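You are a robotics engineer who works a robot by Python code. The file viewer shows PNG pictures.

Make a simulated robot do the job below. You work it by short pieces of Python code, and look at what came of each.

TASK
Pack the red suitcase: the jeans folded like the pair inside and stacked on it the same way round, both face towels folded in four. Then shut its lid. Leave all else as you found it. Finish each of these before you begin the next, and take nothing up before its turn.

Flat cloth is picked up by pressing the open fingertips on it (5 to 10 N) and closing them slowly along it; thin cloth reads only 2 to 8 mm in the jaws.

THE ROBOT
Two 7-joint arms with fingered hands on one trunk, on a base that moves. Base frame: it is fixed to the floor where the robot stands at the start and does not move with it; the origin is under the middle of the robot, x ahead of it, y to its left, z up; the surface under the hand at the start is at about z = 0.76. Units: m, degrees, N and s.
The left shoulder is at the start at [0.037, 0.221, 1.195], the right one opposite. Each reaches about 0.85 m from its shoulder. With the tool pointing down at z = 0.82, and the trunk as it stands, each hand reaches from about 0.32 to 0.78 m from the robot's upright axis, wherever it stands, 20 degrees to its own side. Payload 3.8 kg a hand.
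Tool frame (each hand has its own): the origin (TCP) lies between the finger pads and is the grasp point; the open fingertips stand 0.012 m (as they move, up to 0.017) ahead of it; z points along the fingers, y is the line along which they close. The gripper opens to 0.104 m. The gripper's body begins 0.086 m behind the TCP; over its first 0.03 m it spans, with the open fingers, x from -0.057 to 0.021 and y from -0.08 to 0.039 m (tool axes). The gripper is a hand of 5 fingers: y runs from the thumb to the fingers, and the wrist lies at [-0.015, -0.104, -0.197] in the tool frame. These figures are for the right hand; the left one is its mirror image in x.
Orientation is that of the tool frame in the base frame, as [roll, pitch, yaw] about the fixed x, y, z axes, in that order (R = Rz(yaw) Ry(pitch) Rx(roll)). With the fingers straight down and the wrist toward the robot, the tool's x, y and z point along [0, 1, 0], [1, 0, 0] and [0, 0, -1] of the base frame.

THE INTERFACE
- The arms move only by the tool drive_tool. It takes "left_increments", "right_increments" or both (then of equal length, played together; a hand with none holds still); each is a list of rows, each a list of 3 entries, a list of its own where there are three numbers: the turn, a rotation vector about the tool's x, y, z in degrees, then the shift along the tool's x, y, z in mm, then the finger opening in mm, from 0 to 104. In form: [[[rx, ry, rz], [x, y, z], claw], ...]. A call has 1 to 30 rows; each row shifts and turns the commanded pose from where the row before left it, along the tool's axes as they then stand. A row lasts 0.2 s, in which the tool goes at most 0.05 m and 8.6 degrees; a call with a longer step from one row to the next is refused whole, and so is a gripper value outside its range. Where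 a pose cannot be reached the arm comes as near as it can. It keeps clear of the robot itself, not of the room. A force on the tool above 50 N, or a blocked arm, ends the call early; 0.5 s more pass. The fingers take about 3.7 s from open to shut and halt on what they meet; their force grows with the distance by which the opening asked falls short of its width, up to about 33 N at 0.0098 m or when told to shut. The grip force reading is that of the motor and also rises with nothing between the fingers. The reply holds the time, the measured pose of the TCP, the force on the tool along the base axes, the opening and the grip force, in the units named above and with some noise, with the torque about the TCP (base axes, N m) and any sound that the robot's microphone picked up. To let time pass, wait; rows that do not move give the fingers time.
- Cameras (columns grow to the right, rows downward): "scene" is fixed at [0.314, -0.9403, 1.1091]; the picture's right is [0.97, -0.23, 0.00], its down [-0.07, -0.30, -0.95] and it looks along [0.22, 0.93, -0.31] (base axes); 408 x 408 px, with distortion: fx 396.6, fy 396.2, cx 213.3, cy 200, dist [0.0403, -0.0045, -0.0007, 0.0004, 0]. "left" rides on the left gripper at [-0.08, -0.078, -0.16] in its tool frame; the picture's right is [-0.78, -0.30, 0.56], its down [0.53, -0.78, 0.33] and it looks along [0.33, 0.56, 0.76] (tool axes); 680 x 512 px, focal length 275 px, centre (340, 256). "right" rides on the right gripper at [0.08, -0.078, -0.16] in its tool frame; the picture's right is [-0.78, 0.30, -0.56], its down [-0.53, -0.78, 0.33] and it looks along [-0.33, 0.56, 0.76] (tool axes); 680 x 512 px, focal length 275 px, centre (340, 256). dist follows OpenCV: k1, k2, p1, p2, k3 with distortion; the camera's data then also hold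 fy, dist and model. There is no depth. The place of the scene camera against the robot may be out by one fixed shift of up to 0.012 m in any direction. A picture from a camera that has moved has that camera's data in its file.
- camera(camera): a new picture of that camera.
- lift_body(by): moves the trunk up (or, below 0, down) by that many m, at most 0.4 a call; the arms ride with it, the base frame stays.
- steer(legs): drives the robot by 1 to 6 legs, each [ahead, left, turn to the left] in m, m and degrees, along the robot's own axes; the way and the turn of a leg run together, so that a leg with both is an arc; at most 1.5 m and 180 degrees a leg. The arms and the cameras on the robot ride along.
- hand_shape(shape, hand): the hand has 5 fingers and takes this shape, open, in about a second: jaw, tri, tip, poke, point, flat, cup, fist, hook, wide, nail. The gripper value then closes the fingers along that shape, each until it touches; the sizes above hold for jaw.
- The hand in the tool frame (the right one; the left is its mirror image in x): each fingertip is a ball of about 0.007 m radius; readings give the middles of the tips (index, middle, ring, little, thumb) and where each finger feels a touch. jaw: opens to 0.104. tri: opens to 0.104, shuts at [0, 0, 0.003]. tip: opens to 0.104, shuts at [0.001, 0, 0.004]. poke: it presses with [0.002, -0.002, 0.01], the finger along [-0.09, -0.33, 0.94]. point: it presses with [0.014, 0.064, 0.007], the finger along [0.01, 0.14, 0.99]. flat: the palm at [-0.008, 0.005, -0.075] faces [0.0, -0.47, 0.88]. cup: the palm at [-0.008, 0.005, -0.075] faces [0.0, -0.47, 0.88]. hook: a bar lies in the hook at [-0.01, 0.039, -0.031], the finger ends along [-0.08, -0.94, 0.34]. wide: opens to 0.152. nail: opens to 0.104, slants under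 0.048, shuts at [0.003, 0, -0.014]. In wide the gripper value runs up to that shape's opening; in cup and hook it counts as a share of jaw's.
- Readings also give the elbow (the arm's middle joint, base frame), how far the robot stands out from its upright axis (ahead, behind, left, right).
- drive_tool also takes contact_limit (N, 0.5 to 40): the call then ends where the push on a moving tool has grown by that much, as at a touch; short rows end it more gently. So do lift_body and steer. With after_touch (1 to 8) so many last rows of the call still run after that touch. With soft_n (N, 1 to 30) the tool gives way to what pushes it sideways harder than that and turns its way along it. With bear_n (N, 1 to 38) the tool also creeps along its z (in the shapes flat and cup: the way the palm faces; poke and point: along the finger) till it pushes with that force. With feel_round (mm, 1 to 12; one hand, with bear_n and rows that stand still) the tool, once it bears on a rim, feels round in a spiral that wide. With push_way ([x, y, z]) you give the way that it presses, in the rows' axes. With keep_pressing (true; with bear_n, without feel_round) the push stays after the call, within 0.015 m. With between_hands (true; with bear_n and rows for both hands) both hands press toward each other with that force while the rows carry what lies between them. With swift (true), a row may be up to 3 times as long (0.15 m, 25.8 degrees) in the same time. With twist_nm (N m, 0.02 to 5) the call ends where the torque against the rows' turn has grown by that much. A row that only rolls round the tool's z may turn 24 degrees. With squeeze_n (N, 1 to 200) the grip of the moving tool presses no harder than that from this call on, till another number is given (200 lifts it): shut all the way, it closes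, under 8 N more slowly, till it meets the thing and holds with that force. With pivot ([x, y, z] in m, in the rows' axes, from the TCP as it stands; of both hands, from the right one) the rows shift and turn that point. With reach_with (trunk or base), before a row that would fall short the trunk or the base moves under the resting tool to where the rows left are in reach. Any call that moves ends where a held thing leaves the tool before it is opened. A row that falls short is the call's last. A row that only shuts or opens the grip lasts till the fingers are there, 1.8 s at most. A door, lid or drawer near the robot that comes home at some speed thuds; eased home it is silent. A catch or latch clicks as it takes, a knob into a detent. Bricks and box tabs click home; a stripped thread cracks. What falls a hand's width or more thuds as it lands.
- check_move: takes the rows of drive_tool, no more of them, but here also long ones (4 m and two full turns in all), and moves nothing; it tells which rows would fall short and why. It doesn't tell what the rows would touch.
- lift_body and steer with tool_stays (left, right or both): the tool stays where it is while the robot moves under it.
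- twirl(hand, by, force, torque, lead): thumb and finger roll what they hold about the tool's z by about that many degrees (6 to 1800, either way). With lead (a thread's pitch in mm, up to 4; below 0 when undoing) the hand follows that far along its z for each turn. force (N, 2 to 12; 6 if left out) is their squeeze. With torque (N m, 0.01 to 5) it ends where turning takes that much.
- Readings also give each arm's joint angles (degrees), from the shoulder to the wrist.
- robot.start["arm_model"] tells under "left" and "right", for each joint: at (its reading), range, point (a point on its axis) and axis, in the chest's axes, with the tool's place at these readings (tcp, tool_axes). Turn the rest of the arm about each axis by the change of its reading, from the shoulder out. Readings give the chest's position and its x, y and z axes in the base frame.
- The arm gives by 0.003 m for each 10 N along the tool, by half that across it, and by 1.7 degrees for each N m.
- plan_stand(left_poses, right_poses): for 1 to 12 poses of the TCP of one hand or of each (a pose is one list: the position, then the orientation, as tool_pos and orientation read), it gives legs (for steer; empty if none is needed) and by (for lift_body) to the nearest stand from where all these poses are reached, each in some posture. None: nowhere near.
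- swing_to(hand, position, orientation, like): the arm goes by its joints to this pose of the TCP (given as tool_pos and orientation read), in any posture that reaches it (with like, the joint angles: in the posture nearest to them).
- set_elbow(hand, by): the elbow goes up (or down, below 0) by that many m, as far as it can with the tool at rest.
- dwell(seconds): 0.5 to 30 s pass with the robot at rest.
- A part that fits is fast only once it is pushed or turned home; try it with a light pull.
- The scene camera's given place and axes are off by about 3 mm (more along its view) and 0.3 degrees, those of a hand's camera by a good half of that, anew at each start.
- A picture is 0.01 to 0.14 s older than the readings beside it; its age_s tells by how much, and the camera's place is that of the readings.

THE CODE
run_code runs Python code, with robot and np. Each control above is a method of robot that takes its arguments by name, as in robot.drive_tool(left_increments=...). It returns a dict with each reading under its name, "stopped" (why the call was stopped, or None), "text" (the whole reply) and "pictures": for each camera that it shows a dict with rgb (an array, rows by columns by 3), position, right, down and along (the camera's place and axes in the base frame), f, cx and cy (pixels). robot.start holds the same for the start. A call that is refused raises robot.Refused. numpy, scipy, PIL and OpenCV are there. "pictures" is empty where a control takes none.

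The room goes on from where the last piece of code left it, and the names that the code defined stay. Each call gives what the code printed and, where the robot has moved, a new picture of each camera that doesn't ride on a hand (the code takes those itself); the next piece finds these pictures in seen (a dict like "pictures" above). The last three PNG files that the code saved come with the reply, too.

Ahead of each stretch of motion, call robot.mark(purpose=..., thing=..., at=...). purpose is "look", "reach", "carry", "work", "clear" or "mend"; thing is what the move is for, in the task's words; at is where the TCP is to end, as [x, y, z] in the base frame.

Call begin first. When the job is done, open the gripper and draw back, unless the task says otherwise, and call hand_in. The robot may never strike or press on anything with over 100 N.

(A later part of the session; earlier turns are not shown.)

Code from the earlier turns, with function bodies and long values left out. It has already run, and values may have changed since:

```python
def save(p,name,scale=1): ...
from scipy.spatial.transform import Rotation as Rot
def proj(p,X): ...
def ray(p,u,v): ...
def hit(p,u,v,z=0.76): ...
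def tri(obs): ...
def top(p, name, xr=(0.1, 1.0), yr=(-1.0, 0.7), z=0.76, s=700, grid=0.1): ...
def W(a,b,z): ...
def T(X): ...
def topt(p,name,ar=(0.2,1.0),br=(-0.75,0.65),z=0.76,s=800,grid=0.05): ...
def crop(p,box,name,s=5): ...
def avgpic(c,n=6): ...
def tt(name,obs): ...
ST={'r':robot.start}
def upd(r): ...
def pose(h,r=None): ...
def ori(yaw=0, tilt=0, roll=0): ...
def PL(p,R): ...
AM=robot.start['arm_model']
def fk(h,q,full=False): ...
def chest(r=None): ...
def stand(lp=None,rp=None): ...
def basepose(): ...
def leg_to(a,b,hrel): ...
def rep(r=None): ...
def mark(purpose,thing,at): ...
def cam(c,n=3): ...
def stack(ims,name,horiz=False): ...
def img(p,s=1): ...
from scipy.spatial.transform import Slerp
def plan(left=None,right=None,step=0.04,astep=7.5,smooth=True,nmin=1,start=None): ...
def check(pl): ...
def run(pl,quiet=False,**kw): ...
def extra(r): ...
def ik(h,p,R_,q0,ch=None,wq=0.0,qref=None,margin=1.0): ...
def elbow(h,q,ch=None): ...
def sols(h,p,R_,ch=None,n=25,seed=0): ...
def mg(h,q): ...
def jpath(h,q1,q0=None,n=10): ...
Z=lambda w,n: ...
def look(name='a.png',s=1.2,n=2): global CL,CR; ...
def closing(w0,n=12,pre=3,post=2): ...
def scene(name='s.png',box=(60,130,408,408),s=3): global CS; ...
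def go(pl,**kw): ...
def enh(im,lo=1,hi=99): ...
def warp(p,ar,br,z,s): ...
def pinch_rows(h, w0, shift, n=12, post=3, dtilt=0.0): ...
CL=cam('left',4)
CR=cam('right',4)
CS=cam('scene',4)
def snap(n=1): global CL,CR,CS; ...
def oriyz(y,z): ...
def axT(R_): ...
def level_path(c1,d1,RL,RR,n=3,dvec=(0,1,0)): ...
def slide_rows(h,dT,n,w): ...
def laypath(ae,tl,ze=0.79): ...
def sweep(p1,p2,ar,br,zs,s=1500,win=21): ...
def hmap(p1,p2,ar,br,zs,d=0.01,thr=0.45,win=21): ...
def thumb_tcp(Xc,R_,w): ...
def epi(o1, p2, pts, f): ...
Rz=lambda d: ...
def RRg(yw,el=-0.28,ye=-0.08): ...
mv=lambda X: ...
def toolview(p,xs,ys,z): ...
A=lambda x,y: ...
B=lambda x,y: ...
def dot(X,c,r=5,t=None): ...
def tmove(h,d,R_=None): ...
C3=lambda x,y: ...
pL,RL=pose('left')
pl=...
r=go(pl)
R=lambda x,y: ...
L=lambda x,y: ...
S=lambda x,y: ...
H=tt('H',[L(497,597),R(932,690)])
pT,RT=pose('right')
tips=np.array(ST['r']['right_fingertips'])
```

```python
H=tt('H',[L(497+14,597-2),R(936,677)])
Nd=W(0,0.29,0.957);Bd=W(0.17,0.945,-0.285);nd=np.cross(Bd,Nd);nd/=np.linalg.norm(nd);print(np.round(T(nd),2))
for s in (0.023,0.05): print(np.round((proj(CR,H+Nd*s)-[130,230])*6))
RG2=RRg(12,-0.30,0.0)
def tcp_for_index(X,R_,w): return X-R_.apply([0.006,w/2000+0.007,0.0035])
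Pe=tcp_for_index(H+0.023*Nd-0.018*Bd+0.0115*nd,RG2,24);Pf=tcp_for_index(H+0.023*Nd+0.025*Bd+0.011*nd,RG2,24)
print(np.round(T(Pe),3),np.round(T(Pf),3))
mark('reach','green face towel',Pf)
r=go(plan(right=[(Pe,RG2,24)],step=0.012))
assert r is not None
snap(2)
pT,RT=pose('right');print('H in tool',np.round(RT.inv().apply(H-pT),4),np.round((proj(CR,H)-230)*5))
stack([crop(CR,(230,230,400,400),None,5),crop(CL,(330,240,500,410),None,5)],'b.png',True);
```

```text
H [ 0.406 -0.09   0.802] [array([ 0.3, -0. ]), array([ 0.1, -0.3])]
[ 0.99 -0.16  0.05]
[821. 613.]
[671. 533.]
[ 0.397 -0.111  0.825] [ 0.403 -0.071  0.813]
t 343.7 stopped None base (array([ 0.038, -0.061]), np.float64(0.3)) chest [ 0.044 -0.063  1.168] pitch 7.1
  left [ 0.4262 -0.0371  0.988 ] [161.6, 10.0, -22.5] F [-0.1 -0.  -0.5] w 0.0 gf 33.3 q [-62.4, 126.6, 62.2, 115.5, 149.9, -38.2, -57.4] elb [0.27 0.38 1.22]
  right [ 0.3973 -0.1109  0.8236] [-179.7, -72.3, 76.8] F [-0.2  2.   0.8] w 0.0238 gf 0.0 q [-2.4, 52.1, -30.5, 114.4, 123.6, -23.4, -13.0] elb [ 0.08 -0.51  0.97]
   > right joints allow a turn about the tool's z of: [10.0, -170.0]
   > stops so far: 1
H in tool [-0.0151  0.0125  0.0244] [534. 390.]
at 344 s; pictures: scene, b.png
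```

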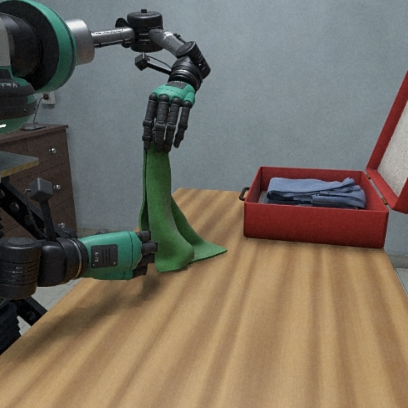

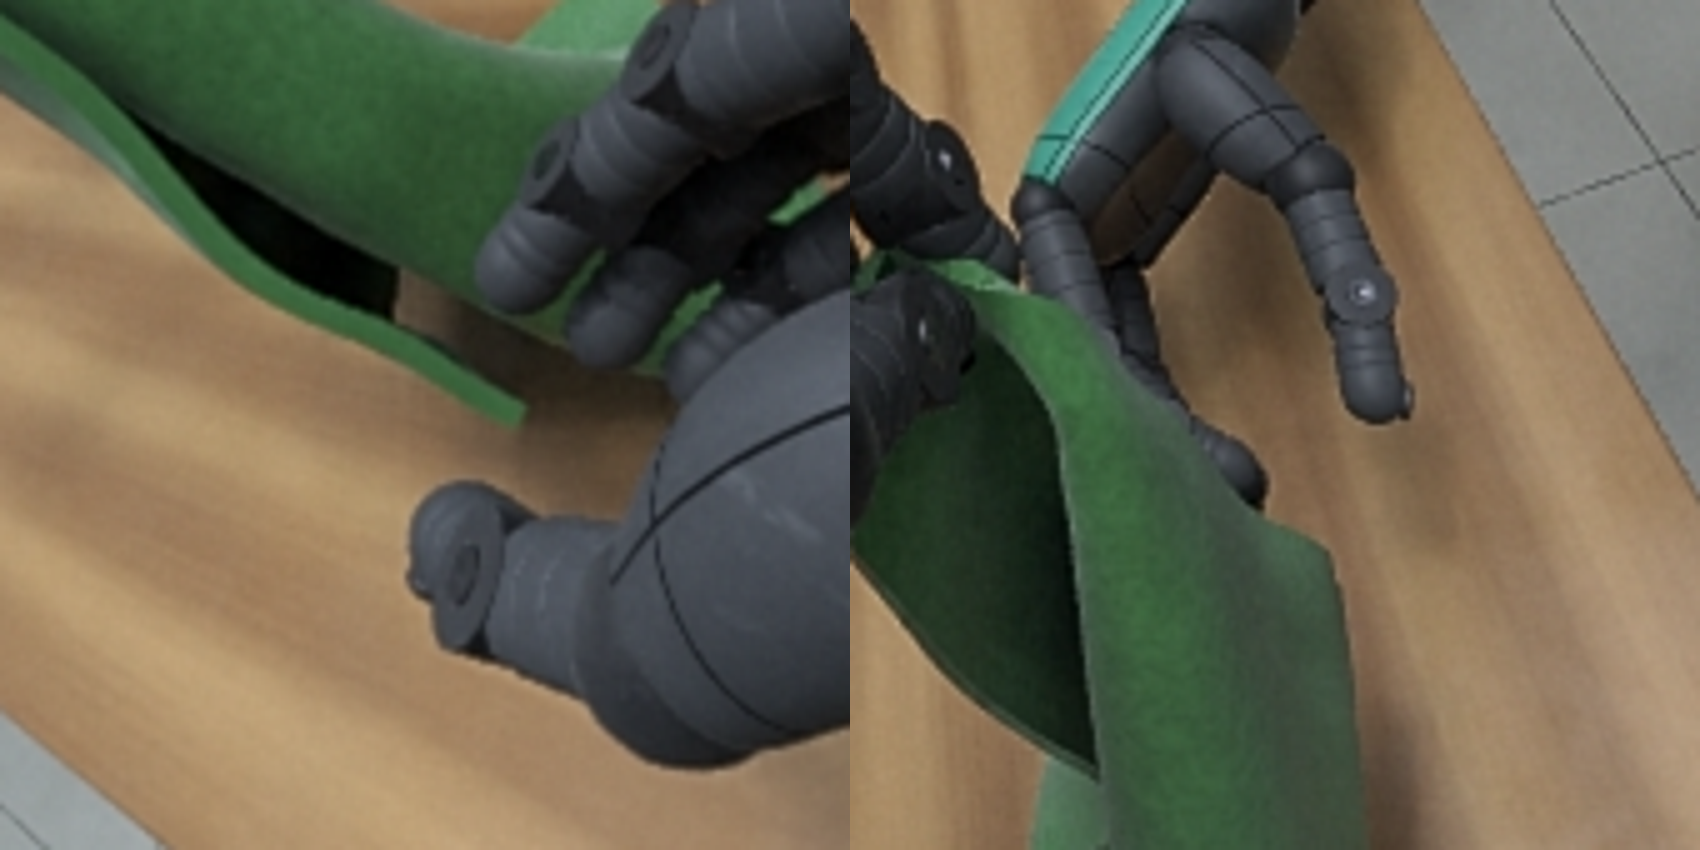

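```python
Pf2=Pf-0.004*nd
r=go(plan(right=[(Pe-0.003*nd+0.012*Bd,RG2,24),(Pf2,RG2,24)],step=0.006))
assert r is not None
snap(2)
stack([crop(CR,(230,230,400,400),None,5),crop(CL,(330,280,500,450),None,5)],'b.png',True);
```

```text
t 345.6 stopped None base (array([ 0.038, -0.061]), np.float64(0.3)) chest [ 0.044 -0.063  1.168] pitch 7.1
  left [ 0.4262 -0.0371  0.9878] [161.6, 10.0, -22.5] F [ 0.1 -0.2 -0.6] w 0.0 gf 32.8 q [-62.4, 126.6, 62.2, 115.5, 149.9, -38.2, -57.4] elb [0.27 0.38 1.22]
  right [ 0.3986 -0.07    0.8126] [-179.6, -72.8, 77.4] F [-0.   2.   0.7] w 0.0249 gf 0.1 q [3.9, 47.4, -38.8, 112.0, 117.1, -19.9, -8.8] elb [ 0.1  -0.49  0.95]
   > right joints allow a turn about the tool's z of: [0.0, -170.0]
   > stops so far: 1
at 346 s; pictures: scene, b.png
```

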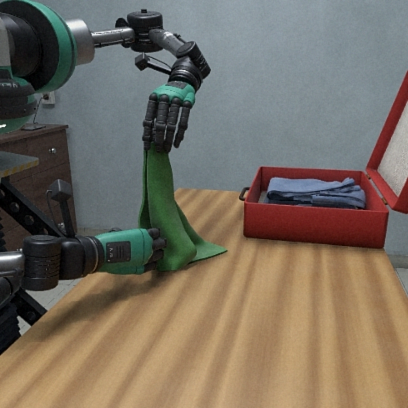

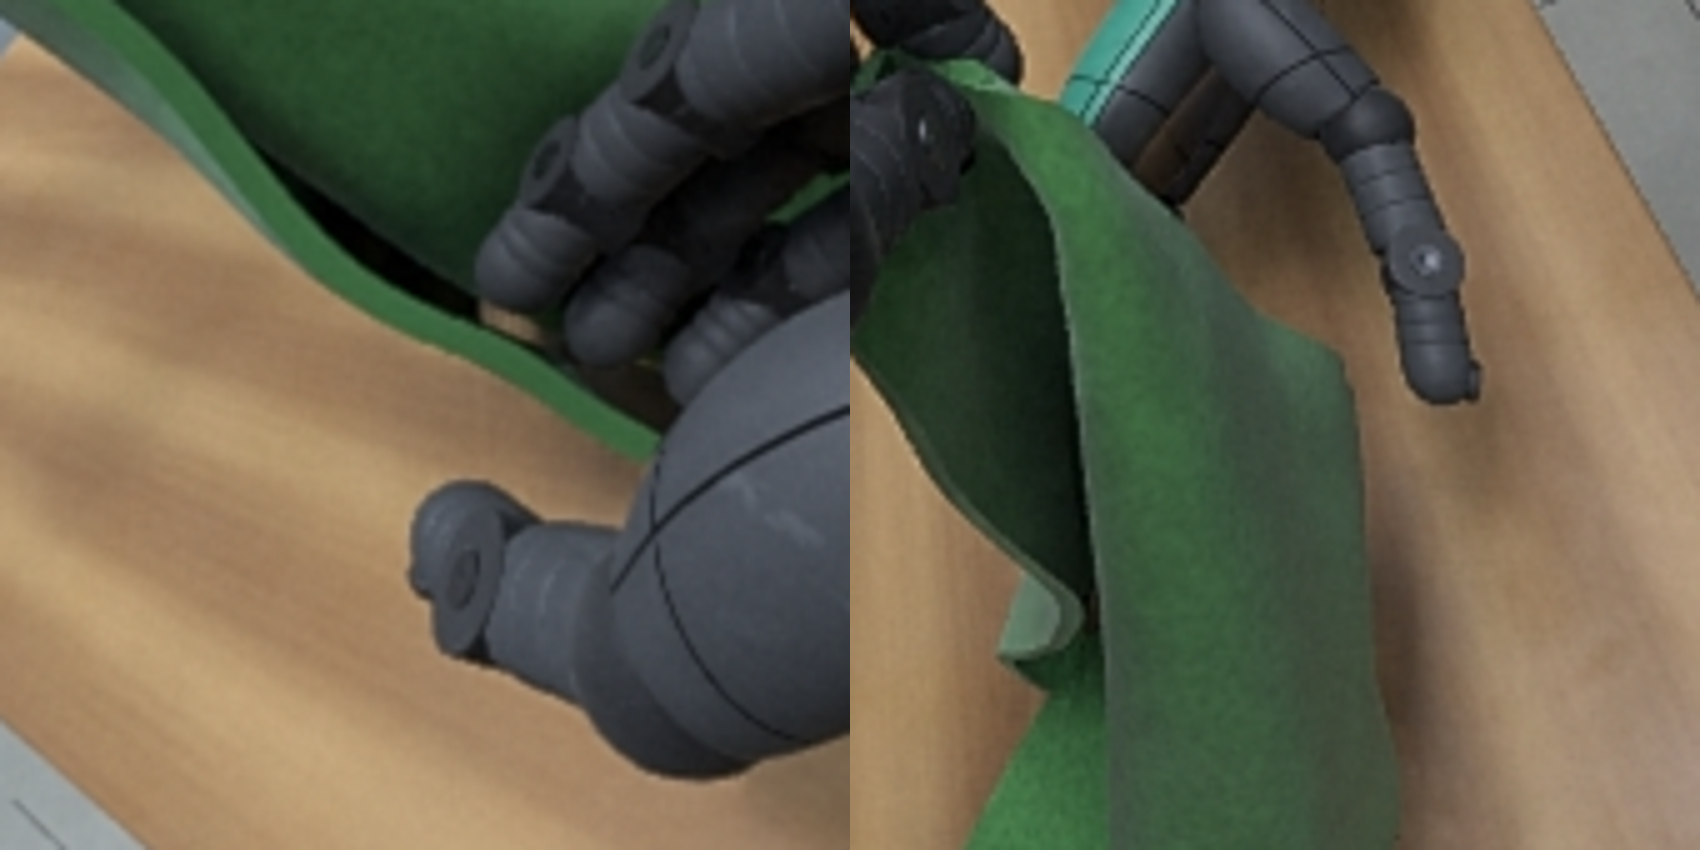

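```python
mark('work','green face towel',pose('right')[0])
r=run({'right_increments':[[[0,0,0],[0,0,0],w] for w in (19,14,9,4,0,0,0)]})
print(r['right_fingertips'])
snap(2)
stack([crop(CR,(230,230,400,400),None,5),crop(CL,(330,280,500,450),None,5)],'b.png',True)
pL,RL=pose('left');pR,RR=pose('right');print(np.linalg.norm(pL-pR))
```

```text
t 348.2 stopped None base (array([ 0.038, -0.061]), np.float64(0.3)) chest [ 0.044 -0.063  1.168] pitch 7.1
  left [ 0.426  -0.0372  0.9876] [161.6, 10.0, -22.5] F [ 0.  -0.3 -1.3] w 0.0 gf 33.0 q [-62.5, 126.6, 62.2, 115.5, 149.9, -38.2, -57.4] elb [0.27 0.38 1.22]
  right [ 0.3985 -0.0703  0.8129] [-179.6, -72.7, 77.3] F [0.1 2.2 1.6] w 0.0034 gf 33.0 q [3.9, 47.5, -38.8, 112.1, 117.1, -19.7, -8.7] elb [ 0.1  -0.49  0.95]
   > left_mean force: [-0.05, -0.1, -0.77]
   > right_mean force: [0.89, 1.91, 1.03]
   > right joints allow a turn about the tool's z of: [0.0, -170.0]
   > stops so far: 1
[[0.0083, 0.0107, 0.0041], [-0.0121, 0.0082, 0.0015], [-0.0274, 0.0043, 0.0009], [-0.0417, 0.007, -0.0116], [0.0003, 0.0024, -0.0018]]
0.17990961619657805
at 348 s; pictures: scene, b.png
```

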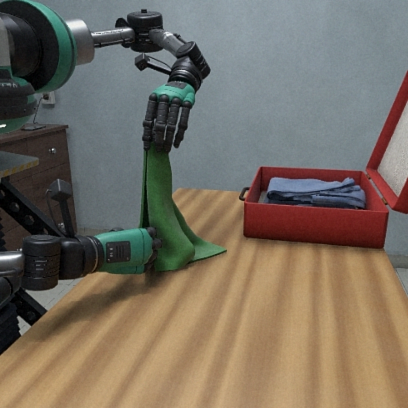

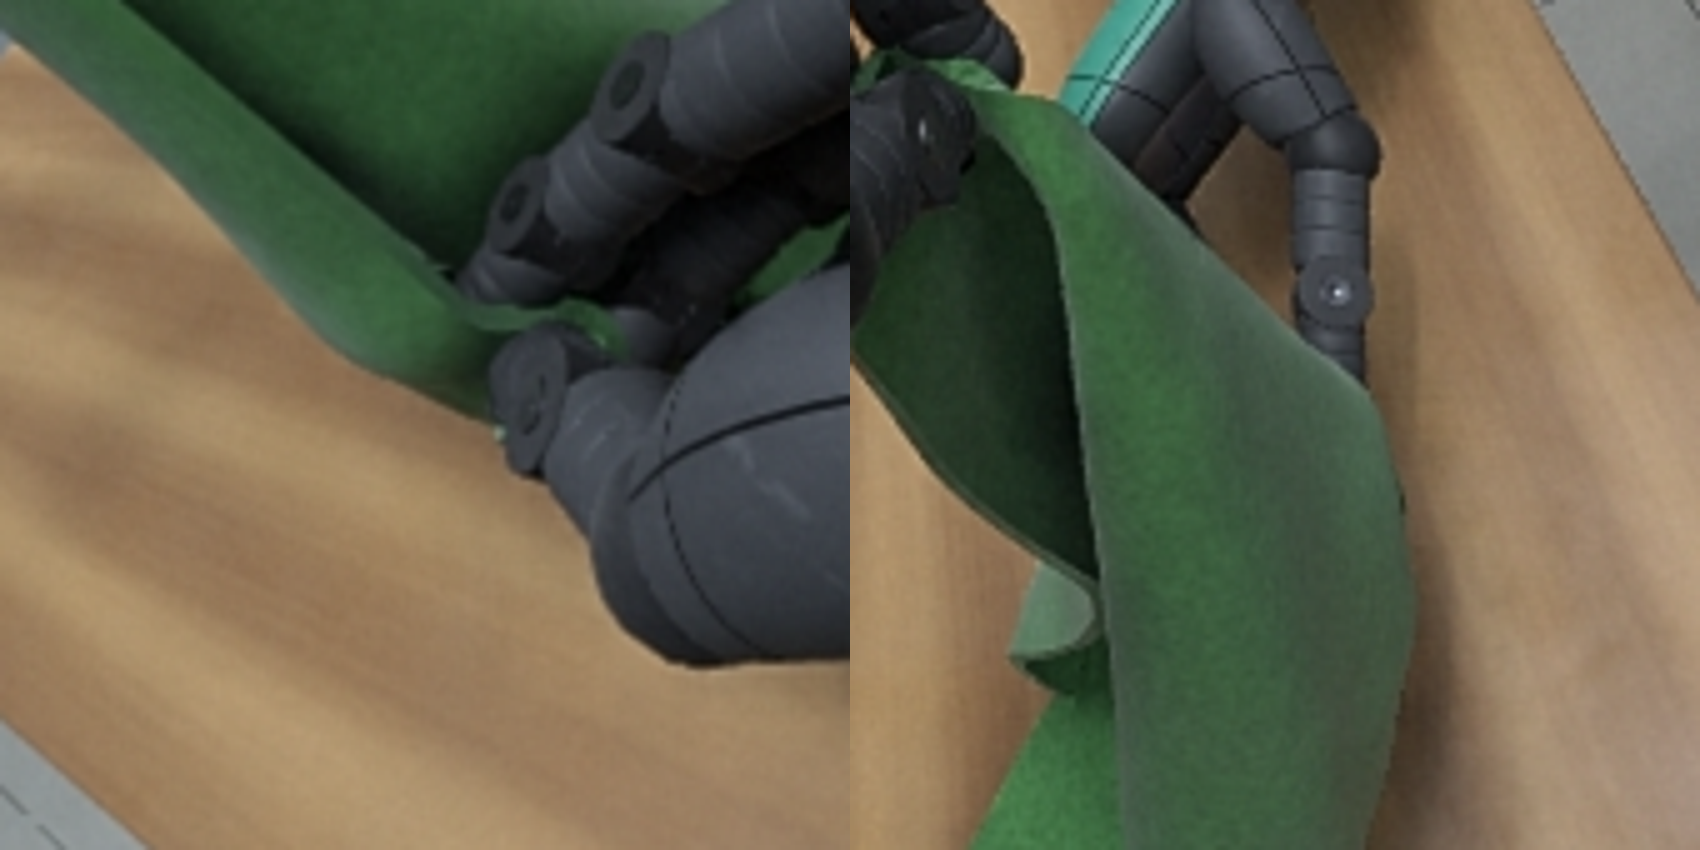

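```python
def level2(cs,ss,ds,RL1,RR1,sl=None):
    pL,RL0=pose('left');pR,RR0=pose('right')
    v0=(pL-pR)/np.linalg.norm(pL-pR);v1=W(0,1,0)
    ax=np.cross(v0,v1);ang=np.arctan2(np.linalg.norm(ax),v0@v1);ax/=np.linalg.norm(ax)
    wl=[];wr=[]
    for i,(c,s,d) in enumerate(zip(cs,ss,ds)):
        v=Rot.from_rotvec(ax*ang*s).apply(v0);c=W(*c)
        wl.append((c+v*d/2,Slerp([0,1],Rot.concatenate([RL0,RL1]))(s if sl is None else sl[i]),0));wr.append((c-v*d/2,Slerp([0,1],Rot.concatenate([RR0,RR1]))(s),0))
    return wl,wr
wl,wr=level2([(0.425,-0.072,0.93),(0.46,-0.095,0.985),(0.52,-0.11,1.025),(0.60,-0.115,1.04)],[0.2,0.5,0.8,1],[0.174,0.170,0.172,0.177],ori(0,10,-13),ori(0,10,13))
pl=plan(left=wl,right=wr,step=0.025,astep=6)
r=check(pl)
tail=[((0.66,1.0),5),((0.52,0.86),0),((0.60,0.85),-10),((0.645,0.785),3)]
wl2=wl+[(W(a,-0.026,z),ori(0,t,-13),0) for (a,z),t in tail];wr2=wr+[(W(a,-0.204,z),ori(0,t,13),0) for (a,z),t in tail]
r=check(plan(left=wl2,right=wr2,step=0.04))
```

```text
rows 17 left hand would fall short: row 9 (row 9: joint 2 at its end (1 is at the shoulder); short by 0.004 m and 3.0 degrees; another posture of the arm reaches the last pose; with reach_with the robot looks for a place from which the rows are in reach)
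left fingertips at the last pose, as now bent (base frame): [[0.54, -0.285, 1.038], [0.545, -0.264, 1.035], [0.547, -0.25, 1.034], [0.554, -0.234, 1.043], [0.538, -0.274, 1.041]]
right fingertips at the last pose, as now bent (base frame): [[0.476, -0.431, 1.039], [0.465, -0.447, 1.036], [0.456, -0.46, 1.033], [0.448, -0.476, 1.043], [0.464, -0.436, 1.042]]
rows 28 left hand would fall short: row 8, 16, 24, 25, 26, 27, 28 (row 8: joint 2 at its end (1 is at the shoulder); short by 0.007 m and 4.0 degrees; another posture of the arm reaches the last pose; with reach_with the robot looks for a place from which the rows are in reach)
left fingertips at the last pose, as now bent (base frame): [[0.58, -0.303, 0.782], [0.585, -0.282, 0.779], [0.587, -0.267, 0.779], [0.596, -0.252, 0.787], [0.578, -0.292, 0.786]]
right fingertips at the last pose, as now bent (base frame): [[0.517, -0.45, 0.783], [0.506, -0.466, 0.781], [0.497, -0.479, 0.778], [0.49, -0.496, 0.787], [0.505, -0.455, 0.787]]
at 348 s; pictures: scene
```

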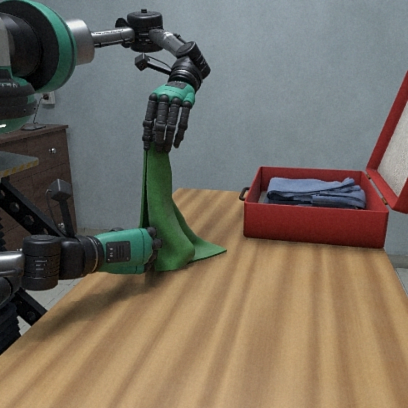

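```python
cp,cR=chest()
q=np.array(ST['r']['left_joint angles'])
p,A_,pts=fk('left',q,True)
for i,x in enumerate(pts): print(i,np.round(T(cR@x+cp),3))
for q2 in (80,90,100):
    qq=q.copy();qq[1]=q2;print(q2,[np.round(T(elbow('left',np.r_[q1,qq[1:]])),3) for q1 in (-60,30,120)])
print(np.linalg.norm(pts[3]-pts[1]),np.linalg.norm(pts[5]-pts[3]))
print(AM['left']['at'],np.round(AM['left']['axis'],2))
def flipped(p,R_,ch=None):
    best=None
    for q0 in ([-60,130,60,110,60,-50,60],[-40,140,60,110,100,-50,20],[-60,120,90,90,20,-60,90]):
        qq,e,ea=ik('left',p,R_,np.array(q0,float),ch)
        if qq[1]>90 and (best is None or e+ea<best[1]+best[2]): best=(qq,e,ea)
    return best
for a,b,z,t,ro,yw in [(0.60,-0.026,1.04,10,-13,0),(0.66,-0.026,1.0,5,-13,0),(0.52,-0.026,0.86,0,-13,0),(0.645,-0.026,0.785,3,-13,0),(0.55,-0.026,0.785,3,-25,-20),(0.45,-0.026,0.86,0,-25,-20)]:
    f=flipped(W(a,b,z),ori(yw,t,ro));print(a,b,z,f and (np.round(f[0]),round(f[1],1),round(f[2],1)))
```

```text
0 [0.082 0.09  1.164]
1 [0.082 0.159 1.164]
2 [0.131 0.23  1.182]
3 [0.268 0.379 1.219]
4 [0.347 0.308 1.195]
5 [0.462 0.125 1.137]
6 [0.458 0.08  1.106]
80 [array([-0.13 ,  0.436,  1.141]), array([-0.094,  0.453,  1.146]), array([-0.098,  0.451,  1.186])]
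90 [array([-0.087,  0.456,  1.161]), array([-0.112,  0.445,  1.193]), array([-0.141,  0.431,  1.166])]
100 [array([-0.041,  0.467,  1.181]), array([-0.126,  0.428,  1.24 ]), array([-0.179,  0.403,  1.147])]
0.29357826815145777 0.329289078540487
[93.3, 8.68, -77.07, 94.42, 51.42, -97.53, 78.65] [[ 0.   -1.    0.  ]
 [-0.06  0.    1.  ]
 [-0.99 -0.15 -0.06]
 [ 0.09 -0.22 -0.97]
 [-0.06  0.97 -0.23]
 [-0.72 -0.2  -0.66]
 [-0.68 -0.    0.74]]
0.6 -0.026 1.04 (array([-65., 141.,  78., 110.,  58., -62.,  88.]), np.float64(0.0), np.float64(0.0))
0.66 -0.026 1.0 (array([-65., 146.,  69.,  95.,  66., -48.,  80.]), np.float64(8.8), np.float64(2.7))
0.52 -0.026 0.86 (array([-65., 146.,  51., 118.,  42., -47., 113.]), np.float64(3.4), np.float64(0.9))
0.645 -0.026 0.785 (array([-65., 146.,  40., 102.,  28., -23., 122.]), np.float64(84.3), np.float64(8.5))
0.55 -0.026 0.785 (array([-65., 146.,  34., 107.,  -7., -12., 149.]), np.float64(38.5), np.float64(0.8))
0.45 -0.026 0.86 (array([-65., 132.,  46., 126.,  34., -25., 102.]), np.float64(0.0), np.float64(0.0))
at 348 s; pictures: none, as the robot has not moved
```

```python
def test(wl,wr,step=0.04,astep=8):
    pl=plan(left=wl,right=wr,step=step,astep=astep)
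    n=len(pl['left_increments'])
    import io,contextlib
    with contextlib.redirect_stdout(io.StringIO()): r=check(pl)
    return n,r['text'].split('\n')[0][:170],[l[:120] for l in r['text'].split('\n')[1:] if 'fall short' in l]
tail=[((0.62,1.03),8),((0.645,0.785),3)]
for c1,c2 in [((0.42,0.0,0.96),(0.46,0.08,1.02)),((0.42,0.02,0.96),(0.46,0.12,1.02)),((0.41,0.02,0.94),(0.44,0.10,0.96)),((0.42,0.04,0.95),(0.45,0.17,0.98)),((0.42,0.06,0.95),(0.45,0.22,0.95))]:
    wl,wr=level2([c1,c2],[0.45,1],[0.172,0.174],ori(0,10,-13),ori(0,10,13))
    wl2=wl+[(W(a,-0.026,z),ori(0,t,-13),0) for (a,z),t in tail];wr2=wr+[(W(a,-0.204,z),ori(0,t,13),0) for (a,z),t in tail]
    print(c2,test(wl2,wr2,0.048,8.4))
```

```text
(0.46, 0.08, 1.02) (27, 'left hand would fall short: row 23, 24, 25, 26, 27 (row 23: joint 1, 2 at its end (1 is at the shoulder); short by 0.021 m and 0.0 degrees; another posture of the arm rea', [])
(0.46, 0.12, 1.02) (28, 'left hand would fall short: row 24, 25, 26, 27, 28 (row 24: joint 1, 2 at its end (1 is at the shoulder); short by 0.022 m and 0.0 degrees; another posture of the arm rea', [])
(0.44, 0.1, 0.96) (28, 'left hand would fall short: row 10, 11 (row 10: joint 4 at its end (1 is at the shoulder); short by 0.013 m and 7.0 degrees; another posture of the arm reaches the last p', [])
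(0.45, 0.17, 0.98) (29, 'left hand would fall short: row 25, 26, 27, 28, 29 (row 25: joint 1, 2 at its end (1 is at the shoulder); short by 0.02 m and 0.0 degrees; another posture of the arm reac', [])
(0.45, 0.22, 0.95) (31, 'left hand would fall short: row 14, 15, 16 (row 14: joint 1, 2 at its end (1 is at the shoulder); short by 0.058 m and 1.0 degrees; another posture of the arm reaches the', [])
at 348 s; pictures: scene
```

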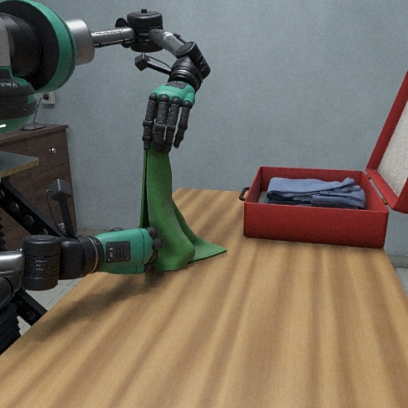

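```python
import time
t0=time.time();good=[]
tail=[((0.58,-0.07,1.035),10),((0.645,-0.115,0.785),3)]
cands=[(a,b,z,yw,tl) for b in (0.06,0.10,0.14) for z in (0.96,0.93) for a in (0.44,0.46) for yw,tl in ((0,10),(-25,5))]
for a,b,z,yw,tl in cands:
    wl,wr=level2([(0.42,b*0.3-0.02,0.93),(a,b,z)],[0.45,1],[0.170,0.168],ori(yw,tl,-13),ori(0,10,13))
    wl2=wl+[(W(a_,b_+0.089,z_),ori(0,t,-13),0) for (a_,b_,z_),t in tail];wr2=wr+[(W(a_,b_-0.089,z_),ori(0,t,13),0) for (a_,b_,z_),t in tail]
    res=test(wl2,wr2,0.046,8.2);print((a,b,z,yw,tl),res[0],res[1][:120])
    if time.time()-t0>100: break
```

```text
(0.44, 0.06, 0.96, 0, 10) 27 left hand would fall short: row 9, 10, 11 (row 9: joint 4 at its end (1 is at the shoulder); short by 0.013 m and 7.0 de
(0.44, 0.06, 0.96, -25, 5) 25 left hand would fall short: row 22, 23, 24, 25 (row 22: joint 1, 2 at its end (1 is at the shoulder); short by 0.024 m a
(0.46, 0.06, 0.96, 0, 10) 27 left hand would fall short: row 11 (row 11: joint 4 at its end (1 is at the shoulder); short by 0.007 m and 8.0 degrees;
(0.46, 0.06, 0.96, -25, 5) 25 left hand would fall short: row 22, 23, 24, 25 (row 22: joint 1, 2 at its end (1 is at the shoulder); short by 0.023 m a
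(0.44, 0.06, 0.93, 0, 10) 28 left hand would fall short: row 9, 10, 11 (row 9: joint 4 at its end (1 is at the shoulder); short by 0.01 m and 4.0 deg
(0.44, 0.06, 0.93, -25, 5) 26 left hand would fall short: row 23, 24, 25, 26 (row 23: joint 1, 2 at its end (1 is at the shoulder); short by 0.021 m a
(0.46, 0.06, 0.93, 0, 10) 29 every row is in reach
(0.46, 0.06, 0.93, -25, 5) 27 left hand would fall short: row 24, 25, 26, 27 (row 24: joint 1, 2 at its end (1 is at the shoulder); short by 0.031 m a
(0.44, 0.1, 0.96, 0, 10) 28 left hand would fall short: row 10, 11 (row 10: joint 4 at its end (1 is at the shoulder); short by 0.007 m and 4.0 degr
(0.44, 0.1, 0.96, -25, 5) 26 left hand would fall short: row 23, 24, 25, 26 (row 23: joint 1, 2 at its end (1 is at the shoulder); short by 0.024 m a
(0.46, 0.1, 0.96, 0, 10) 28 left hand would fall short: row 25, 26, 27, 28 (row 25: joint 1, 2 at its end (1 is at the shoulder); short by 0.023 m a
(0.46, 0.1, 0.96, -25, 5) 26 left hand would fall short: row 23, 24, 25, 26 (row 23: joint 1, 2 at its end (1 is at the shoulder); short by 0.023 m a
(0.44, 0.1, 0.93, 0, 10) 29 left hand would fall short: row 11 (row 11: joint 4 at its end (1 is at the shoulder); short by 0.005 m and 7.0 degrees;
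(0.44, 0.1, 0.93, -25, 5) 27 left hand would fall short: row 24, 25, 26, 27 (row 24: joint 1, 2 at its end (1 is at the shoulder); short by 0.022 m a
(0.46, 0.1, 0.93, 0, 10) 28 every row is in reach
(0.46, 0.1, 0.93, -25, 5) 26 left hand would fall short: row 23, 24, 25, 26 (row 23: joint 1, 2 at its end (1 is at the shoulder); short by 0.02 m an
(0.44, 0.14, 0.96, 0, 10) 28 every row is in reach
(0.44, 0.14, 0.96, -25, 5) 26 left hand would fall short: row 23, 24, 25, 26 (row 23: joint 1, 2 at its end (1 is at the shoulder); short by 0.009 m a
(0.46, 0.14, 0.96, 0, 10) 29 every row is in reach
(0.46, 0.14, 0.96, -25, 5) 27 left hand would fall short: row 24, 25, 26, 27 (row 24: joint 1, 2 at its end (1 is at the shoulder); short by 0.022 m a
(0.44, 0.14, 0.93, 0, 10) 30 every row is in reach
(0.44, 0.14, 0.93, -25, 5) 29 left hand would fall short: row 26, 27, 28, 29 (row 26: joint 1, 2 at its end (1 is at the shoulder); short by 0.022 m a
(0.46, 0.14, 0.93, 0, 10) 29 every row is in reach
(0.46, 0.14, 0.93, -25, 5) 28 left hand would fall short: row 25, 26, 27, 28 (row 25: joint 1, 2 at its end (1 is at the shoulder); short by 0.02 m an
at 348 s; pictures: scene
```

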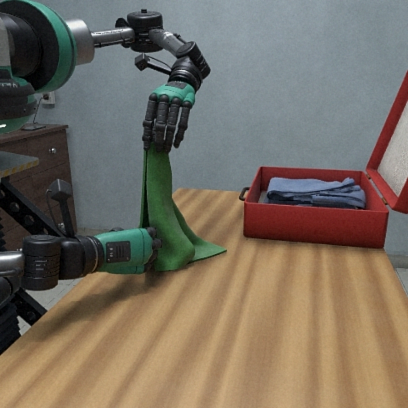

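```python
def with_tail(pl,wl,wr,tl,tr):
    # append long rows (for check_move only)
    out={}
    for h,w,t in (('left',wl,tl),('right',wr,tr)):
        rows=list(pl[h+'_increments']);p,R_=w[-1][0],w[-1][1]
        for p2,R2,o in t:
            rows.append([[float(x) for x in (R_.inv()*R2).as_rotvec(degrees=True)],[float(x) for x in R_.inv().apply(p2-p)*1000],o]);p,R_=p2,R2
        out[h+'_increments']=rows
    return out
def both(c,t,d=0.178,ro=13,yw=0,o=0):
    v=W(-np.sin(np.radians(yw)),np.cos(np.radians(yw)),0)
    return (W(*c)+v*d/2,ori(yw,t,-ro),o),(W(*c)-v*d/2,ori(yw,t,ro),o)
tl,tr=zip(both((0.49,0.05,1.0),10),both((0.56,-0.06,1.035),10),both((0.64,-0.115,1.03),8),both((0.52,-0.115,0.86),0),both((0.645,-0.115,0.785),3))
for c2 in [(0.455,0.11,0.93),(0.455,0.125,0.935),(0.45,0.14,0.94)]:
    wl,wr=level2([(0.42,c2[1]*0.3-0.02,0.93),c2],[0.45,1],[0.168,0.168],ori(0,10,-13),ori(0,10,13))
    pl=plan(left=wl,right=wr,step=0.028,astep=6.5)
    t=robot.check_move(**with_tail(pl,wl,wr,tl,tr))['text'].split('\n')[0];print(c2,len(pl['left_increments']),t[:200])
    if 'every row' in t: break
assert 'every row' in t
mark('work','green face towel',wl[-1][0])
r=run(pl)
look(n=1); crop(cam('scene',1),(110,60,330,300),'s.png',4);
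```

```text
(0.455, 0.11, 0.93) 15 left hand would fall short: row 20 (row 20: joint 1, 2 at its end (1 is at the shoulder); short by 0.143 m and 3.0 degrees; another posture of the arm reaches the last pose; with reach_with the robot 
(0.455, 0.125, 0.935) 15 left hand would fall short: row 20 (row 20: joint 1, 2 at its end (1 is at the shoulder); short by 0.143 m and 3.0 degrees; another posture of the arm reaches the last pose; with reach_with the robot 
(0.45, 0.14, 0.94) 15 left hand would fall short: row 20 (row 20: joint 1, 2 at its end (1 is at the shoulder); short by 0.143 m and 3.0 degrees; another posture of the arm reaches the last pose; with reach_with the robot 
Traceback (most recent call last):
  File "code140", line 19, in <module>
    assert 'every row' in t
           ^^^^^^^^^^^^^^^^
AssertionError
at 348 s; pictures: scene
```

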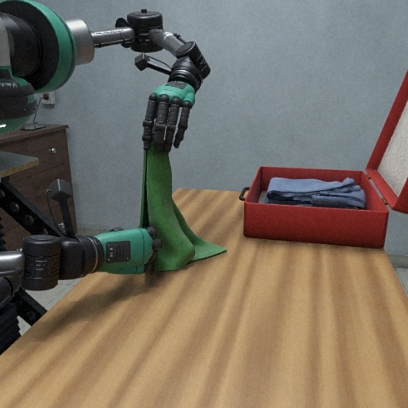

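```python
tails={'direct':[both((0.645,-0.115,0.785),3)],
 'orig':[both((0.58,-0.07,1.035),10),both((0.645,-0.115,0.785),3)],
 'fwd':[both((0.53,0.02,0.98),10),both((0.60,-0.08,1.03),12),both((0.66,-0.115,1.02),10),both((0.52,-0.115,0.86),0),both((0.645,-0.115,0.785),3)],
 'fwd20':[both((0.53,0.03,0.99),20),both((0.60,-0.08,1.03),20),both((0.66,-0.115,1.02),15),both((0.52,-0.115,0.86),0),both((0.645,-0.115,0.785),3)]}
for c2 in [(0.46,0.06,0.93),(0.46,0.09,0.92),(0.455,0.125,0.935),(0.47,0.06,0.90),(0.47,0.02,0.90)]:
    wl,wr=level2([(0.42,c2[1]*0.3-0.02,min(0.93,c2[2]+0.01)),c2],[0.45,1],[0.168,0.168],ori(0,10,-13),ori(0,10,13))
    pl=plan(left=wl,right=wr,step=0.028,astep=6.5)
    for k,tt_ in tails.items():
        tl,tr=zip(*tt_)
        t=robot.check_move(**with_tail(pl,wl,wr,tl,tr))['text'].split('\n')[0];print(c2,k,len(pl['left_increments']),t[:130])
```

```text
(0.46, 0.06, 0.93) direct 15 every row is in reach
(0.46, 0.06, 0.93) orig 15 every row is in reach
(0.46, 0.06, 0.93) fwd 15 every row is in reach
(0.46, 0.06, 0.93) fwd20 15 every row is in reach
(0.46, 0.09, 0.92) direct 15 every row is in reach
(0.46, 0.09, 0.92) orig 15 every row is in reach
(0.46, 0.09, 0.92) fwd 15 every row is in reach
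(0.46, 0.09, 0.92) fwd20 15 every row is in reach
(0.455, 0.125, 0.935) direct 15 left hand would fall short: row 16 (row 16: joint 1, 2 at its end (1 is at the shoulder); short by 0.091 m and 2.0 degrees; anothe
(0.455, 0.125, 0.935) orig 15 left hand would fall short: row 17 (row 17: joint 1, 2 at its end (1 is at the shoulder); short by 0.118 m and 3.0 degrees; anothe
(0.455, 0.125, 0.935) fwd 15 left hand would fall short: row 18, 20 (row 18: joint 1, 2 at its end (1 is at the shoulder); short by 0.004 m and 0.0 degrees; an
(0.455, 0.125, 0.935) fwd20 15 left hand would fall short: row 20 (row 20: joint 1, 2 at its end (1 is at the shoulder); short by 0.143 m and 3.0 degrees; anothe
(0.47, 0.06, 0.9) direct 15 left hand would fall short: row 16 (row 16: joint 1, 2 at its end (1 is at the shoulder); short by 0.092 m and 2.0 degrees; anothe
(0.47, 0.06, 0.9) orig 15 left hand would fall short: row 17 (row 17: joint 1, 2 at its end (1 is at the shoulder); short by 0.118 m and 3.0 degrees; anothe
(0.47, 0.06, 0.9) fwd 15 left hand would fall short: row 18, 20 (row 18: joint 1, 2 at its end (1 is at the shoulder); short by 0.004 m and 0.0 degrees; an
(0.47, 0.06, 0.9) fwd20 15 left hand would fall short: row 20 (row 20: joint 1, 2 at its end (1 is at the shoulder); short by 0.143 m and 3.0 degrees; anothe
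(0.47, 0.02, 0.9) direct 15 left hand would fall short: row 16 (row 16: joint 1, 2 at its end (1 is at the shoulder); short by 0.094 m and 2.0 degrees; anothe
(0.47, 0.02, 0.9) orig 15 left hand would fall short: row 17 (row 17: joint 1, 2 at its end (1 is at the shoulder); short by 0.119 m and 3.0 degrees; anothe
(0.47, 0.02, 0.9) fwd 15 left hand would fall short: row 18, 20 (row 18: joint 1, 2 at its end (1 is at the shoulder); short by 0.004 m and 0.0 degrees; an
(0.47, 0.02, 0.9) fwd20 15 left hand would fall short: row 20 (row 20: joint 1, 2 at its end (1 is at the shoulder); short by 0.143 m and 3.0 degrees; anothe
at 348 s; pictures: scene
```

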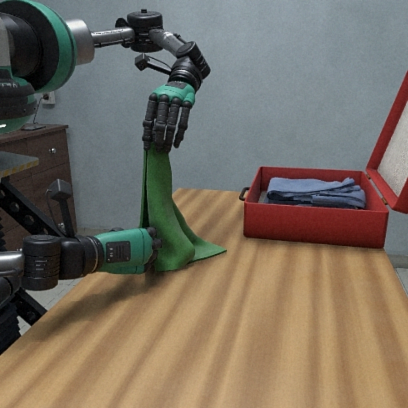

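```python
c2=(0.46,0.06,0.93)
wl,wr=level2([(0.42,c2[1]*0.3-0.02,0.93),c2],[0.45,1],[0.168,0.168],ori(0,10,-13),ori(0,10,13))
pl=plan(left=wl,right=wr,step=0.028,astep=6.5)
mark('work','green face towel',wl[-1][0])
r=go(pl)
look(n=1); crop(cam('scene',1),(110,60,330,300),'s.png',4);
```

```text
t 352.1 stopped None base (array([ 0.038, -0.061]), np.float64(0.3)) chest [ 0.044 -0.062  1.17 ] pitch 7.0
  left [0.4592 0.1439 0.9304] [170.3, 12.7, 65.5] F [ 0.1 -0.  -0.6] w 0.0 gf 32.7 q [6.7, 81.3, -13.4, 143.6, 36.3, -56.1, 72.0] elb [0.11 0.45 1.11]
  right [ 0.461  -0.0239  0.9299] [170.1, -12.8, 65.3] F [-0.5  0.9 -0.2] w 0.0027 gf 33.2 q [31.4, 13.1, -50.8, 128.8, -4.9, -97.6, 59.7] elb [ 0.22 -0.33  0.91]
   > left joints allow a turn about the tool's z of: [330.0, 0.0]
   > right joints allow a turn about the tool's z of: [30.0, -260.0]
   > stops so far: 1
at 352 s; pictures: scene, a.png, s.png
```

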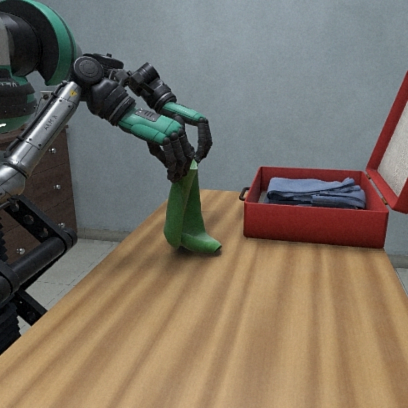

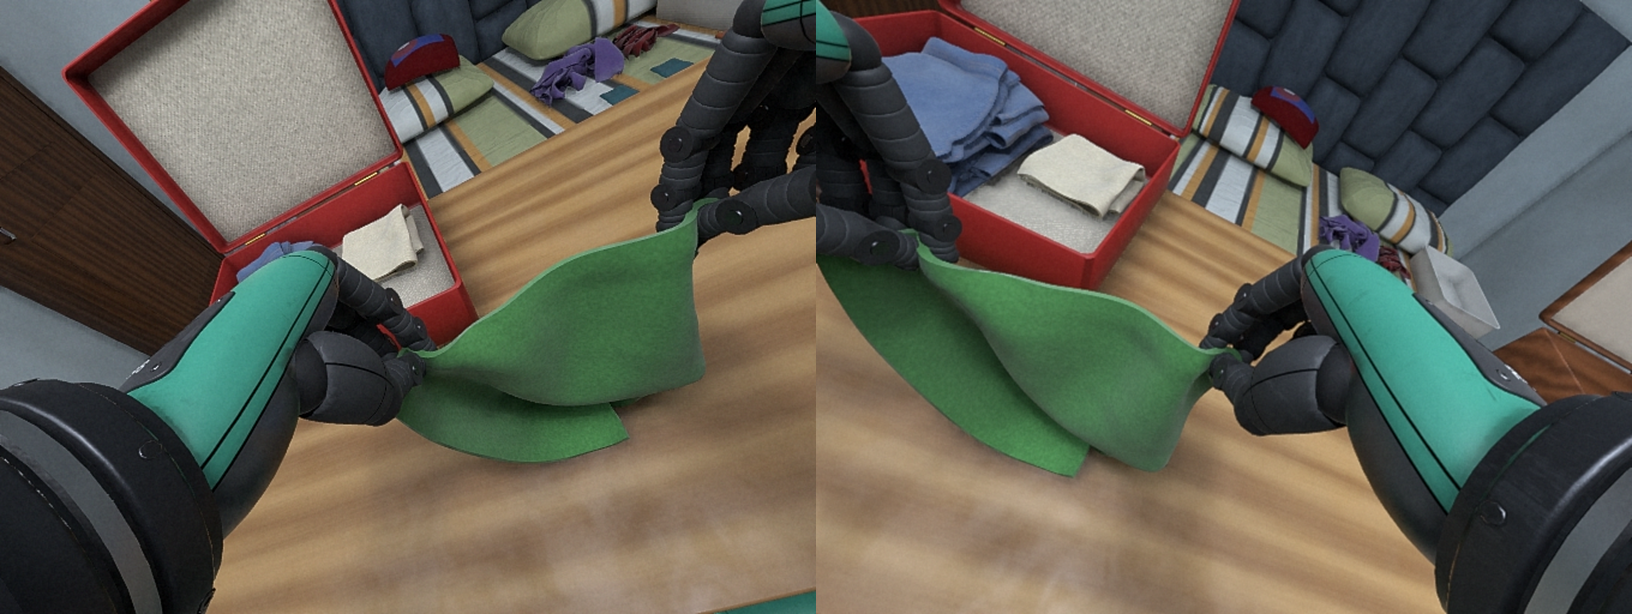

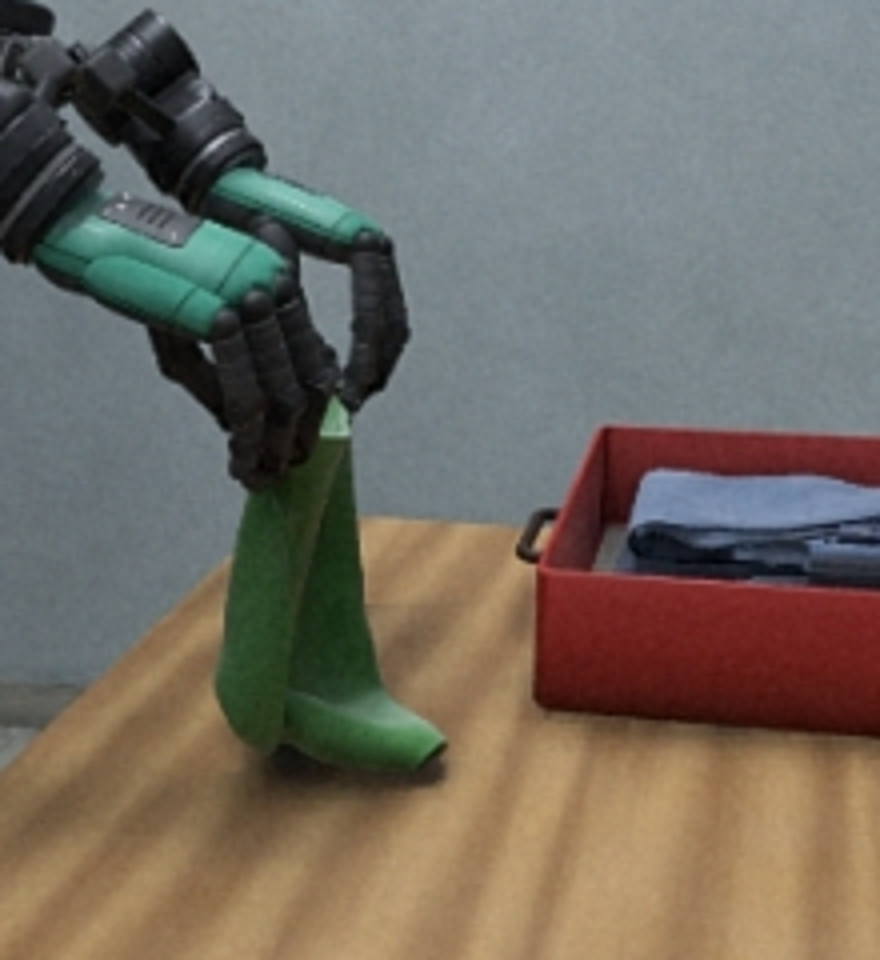

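```python
wl,wr=zip(both((0.51,0.015,0.98),12,0.174),both((0.575,-0.07,1.035),12,0.178),both((0.645,-0.115,1.04),10,0.179))
pl=plan(left=list(wl),right=list(wr),step=[0.022,0.024,0.016])
tl,tr=zip(both((0.66,-0.115,1.0),5),both((0.52,-0.115,0.86),0),both((0.645,-0.115,0.785),3))
t=robot.check_move(**with_tail(pl,wl,wr,tl,tr))['text'].split('\n')[0];print(t)
assert 'every row' in t
mark('work','green face towel',wl[-1][0])
r=run(pl)
for i in range(10): snap(1)
look(n=1); crop(cam('scene',1),(190,50,380,290),'s.png',4);
```

```text
every row is in reach
t 356.0 stopped None base (array([ 0.038, -0.061]), np.float64(0.3)) chest [ 0.044 -0.063  1.17 ] pitch 7.0
  left [ 0.6453 -0.0264  1.0414] [169.7, 13.2, 65.5] F [-0.4 -0.1 -0.4] w 0.0 gf 33.4 q [65.5, 21.3, -43.6, 99.5, 29.2, -85.8, 53.3] elb [0.33 0.25 1.04]
  right [ 0.6451 -0.2044  1.0393] [169.9, -13.2, 65.6] F [-0.3  0.6 -0.1] w 0.0027 gf 33.0 q [50.8, 21.1, -18.7, 104.9, 26.6, -90.2, 32.6] elb [ 0.3  -0.38  0.99]
   > left joints allow a turn about the tool's z of: [130.0, -120.0]
   > right joints allow a turn about the tool's z of: [50.0, -140.0]
   > stops so far: 1
at 359 s; pictures: scene, a.png, s.png
```

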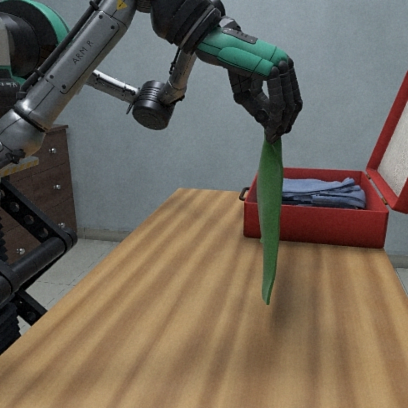

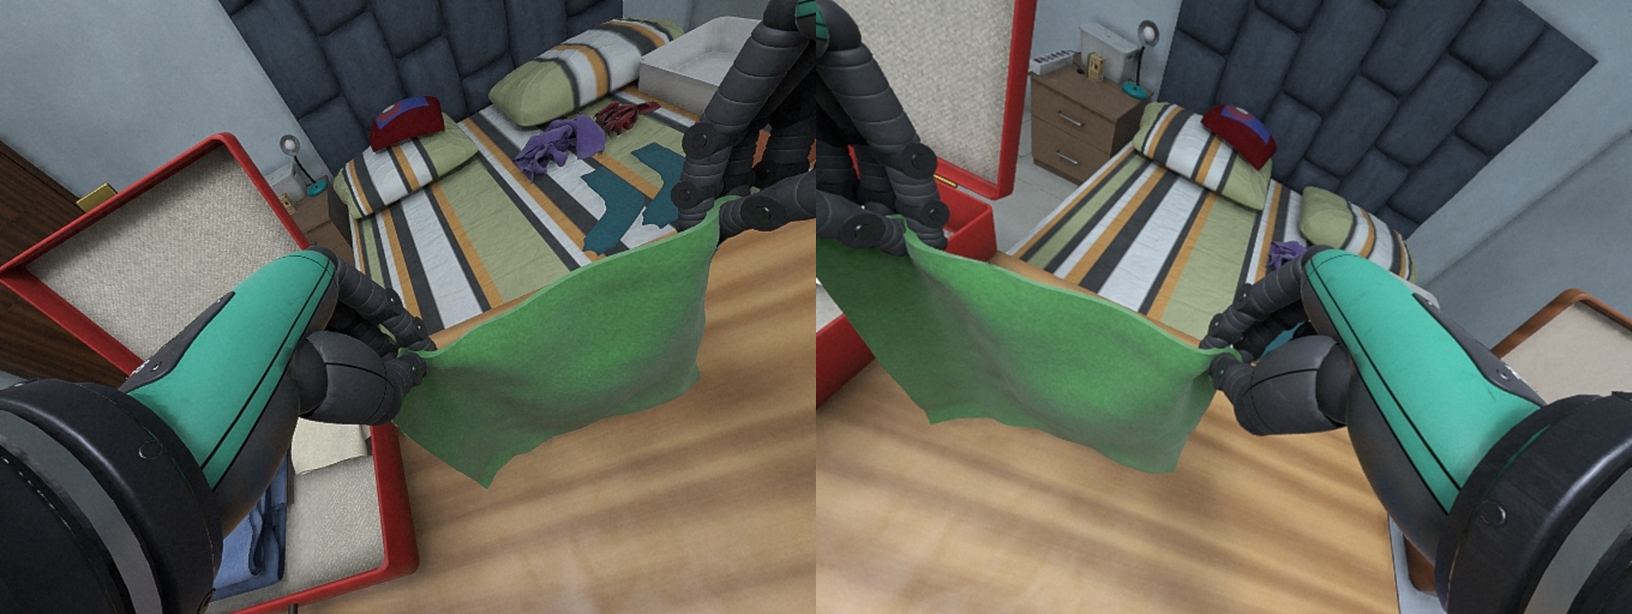

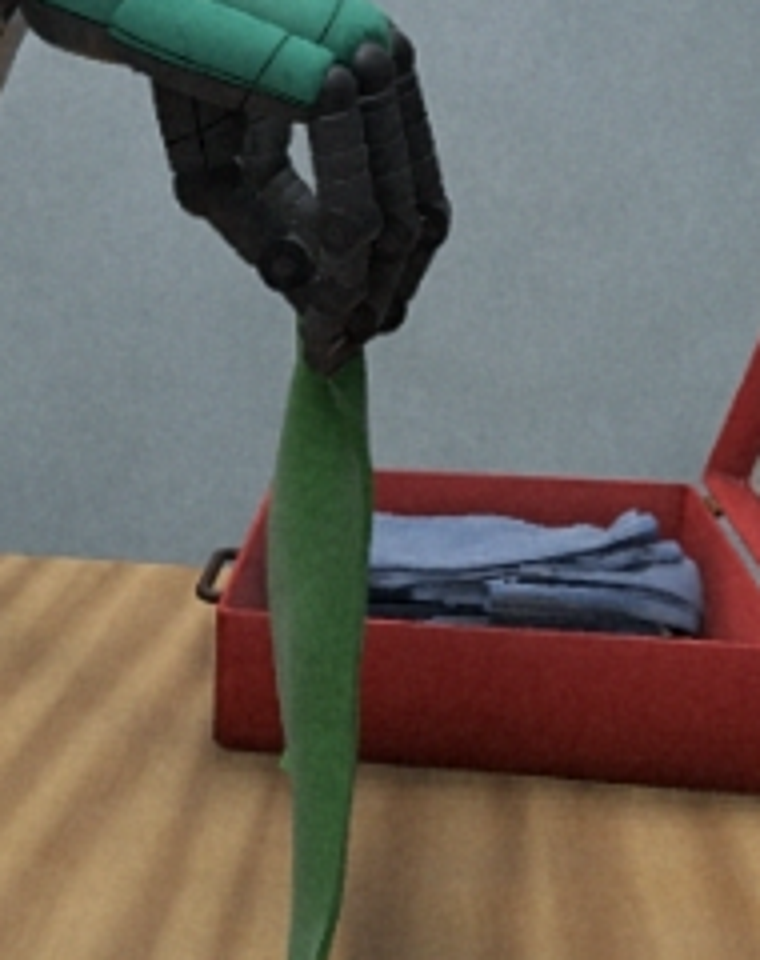

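```python
snap(3)
stack([crop(CL,(300,130,680,440),None,2),crop(CR,(0,130,380,440),None,2)],'a.png',True)
BL=tt('bottom left',[(CL,487/1.2,487/1.2),(CR,(929-816)/1.2,423/1.2)])
BR=tt('bottom right',[(CL,697/1.2,384/1.2),(CR,(1175-816)/1.2,472/1.2),(CS,268,305)])
print(np.linalg.norm(BL-BR))
tt('top edge mid',[(CL,560/1.2,275/1.2),(CR,(1075-816)/1.2,290/1.2)])
print(ST['r']['left_fingertips'],ST['r']['right_fingertips'])
```

```text
bottom left [0.632 0.    0.772] [array([1.9, 3.9]), array([ 2.6, -4.4])]
bottom right [ 0.656 -0.246  0.803] [array([ 6.9, -1.2]), array([-4. , -4.2]), array([-1.2,  1.1])]
0.24940978528151442
top edge mid [ 0.649 -0.118  1.055] [array([3.7, 5.9]), array([ 2.6, -6.5])]
[[-0.0084, 0.009, 0.0051], [0.0127, 0.0056, 0.0032], [0.0265, 0.0012, -0.0005], [0.0416, 0.0026, -0.0125], [-0.0002, 0.0028, -0.0003]] [[0.0083, 0.0107, 0.0041], [-0.0108, 0.0082, 0.0025], [-0.0278, 0.0037, 0.0005], [-0.0419, 0.0058, -0.0119], [0.0001, 0.0047, -0.0026]]
at 359 s; pictures: a.png
```

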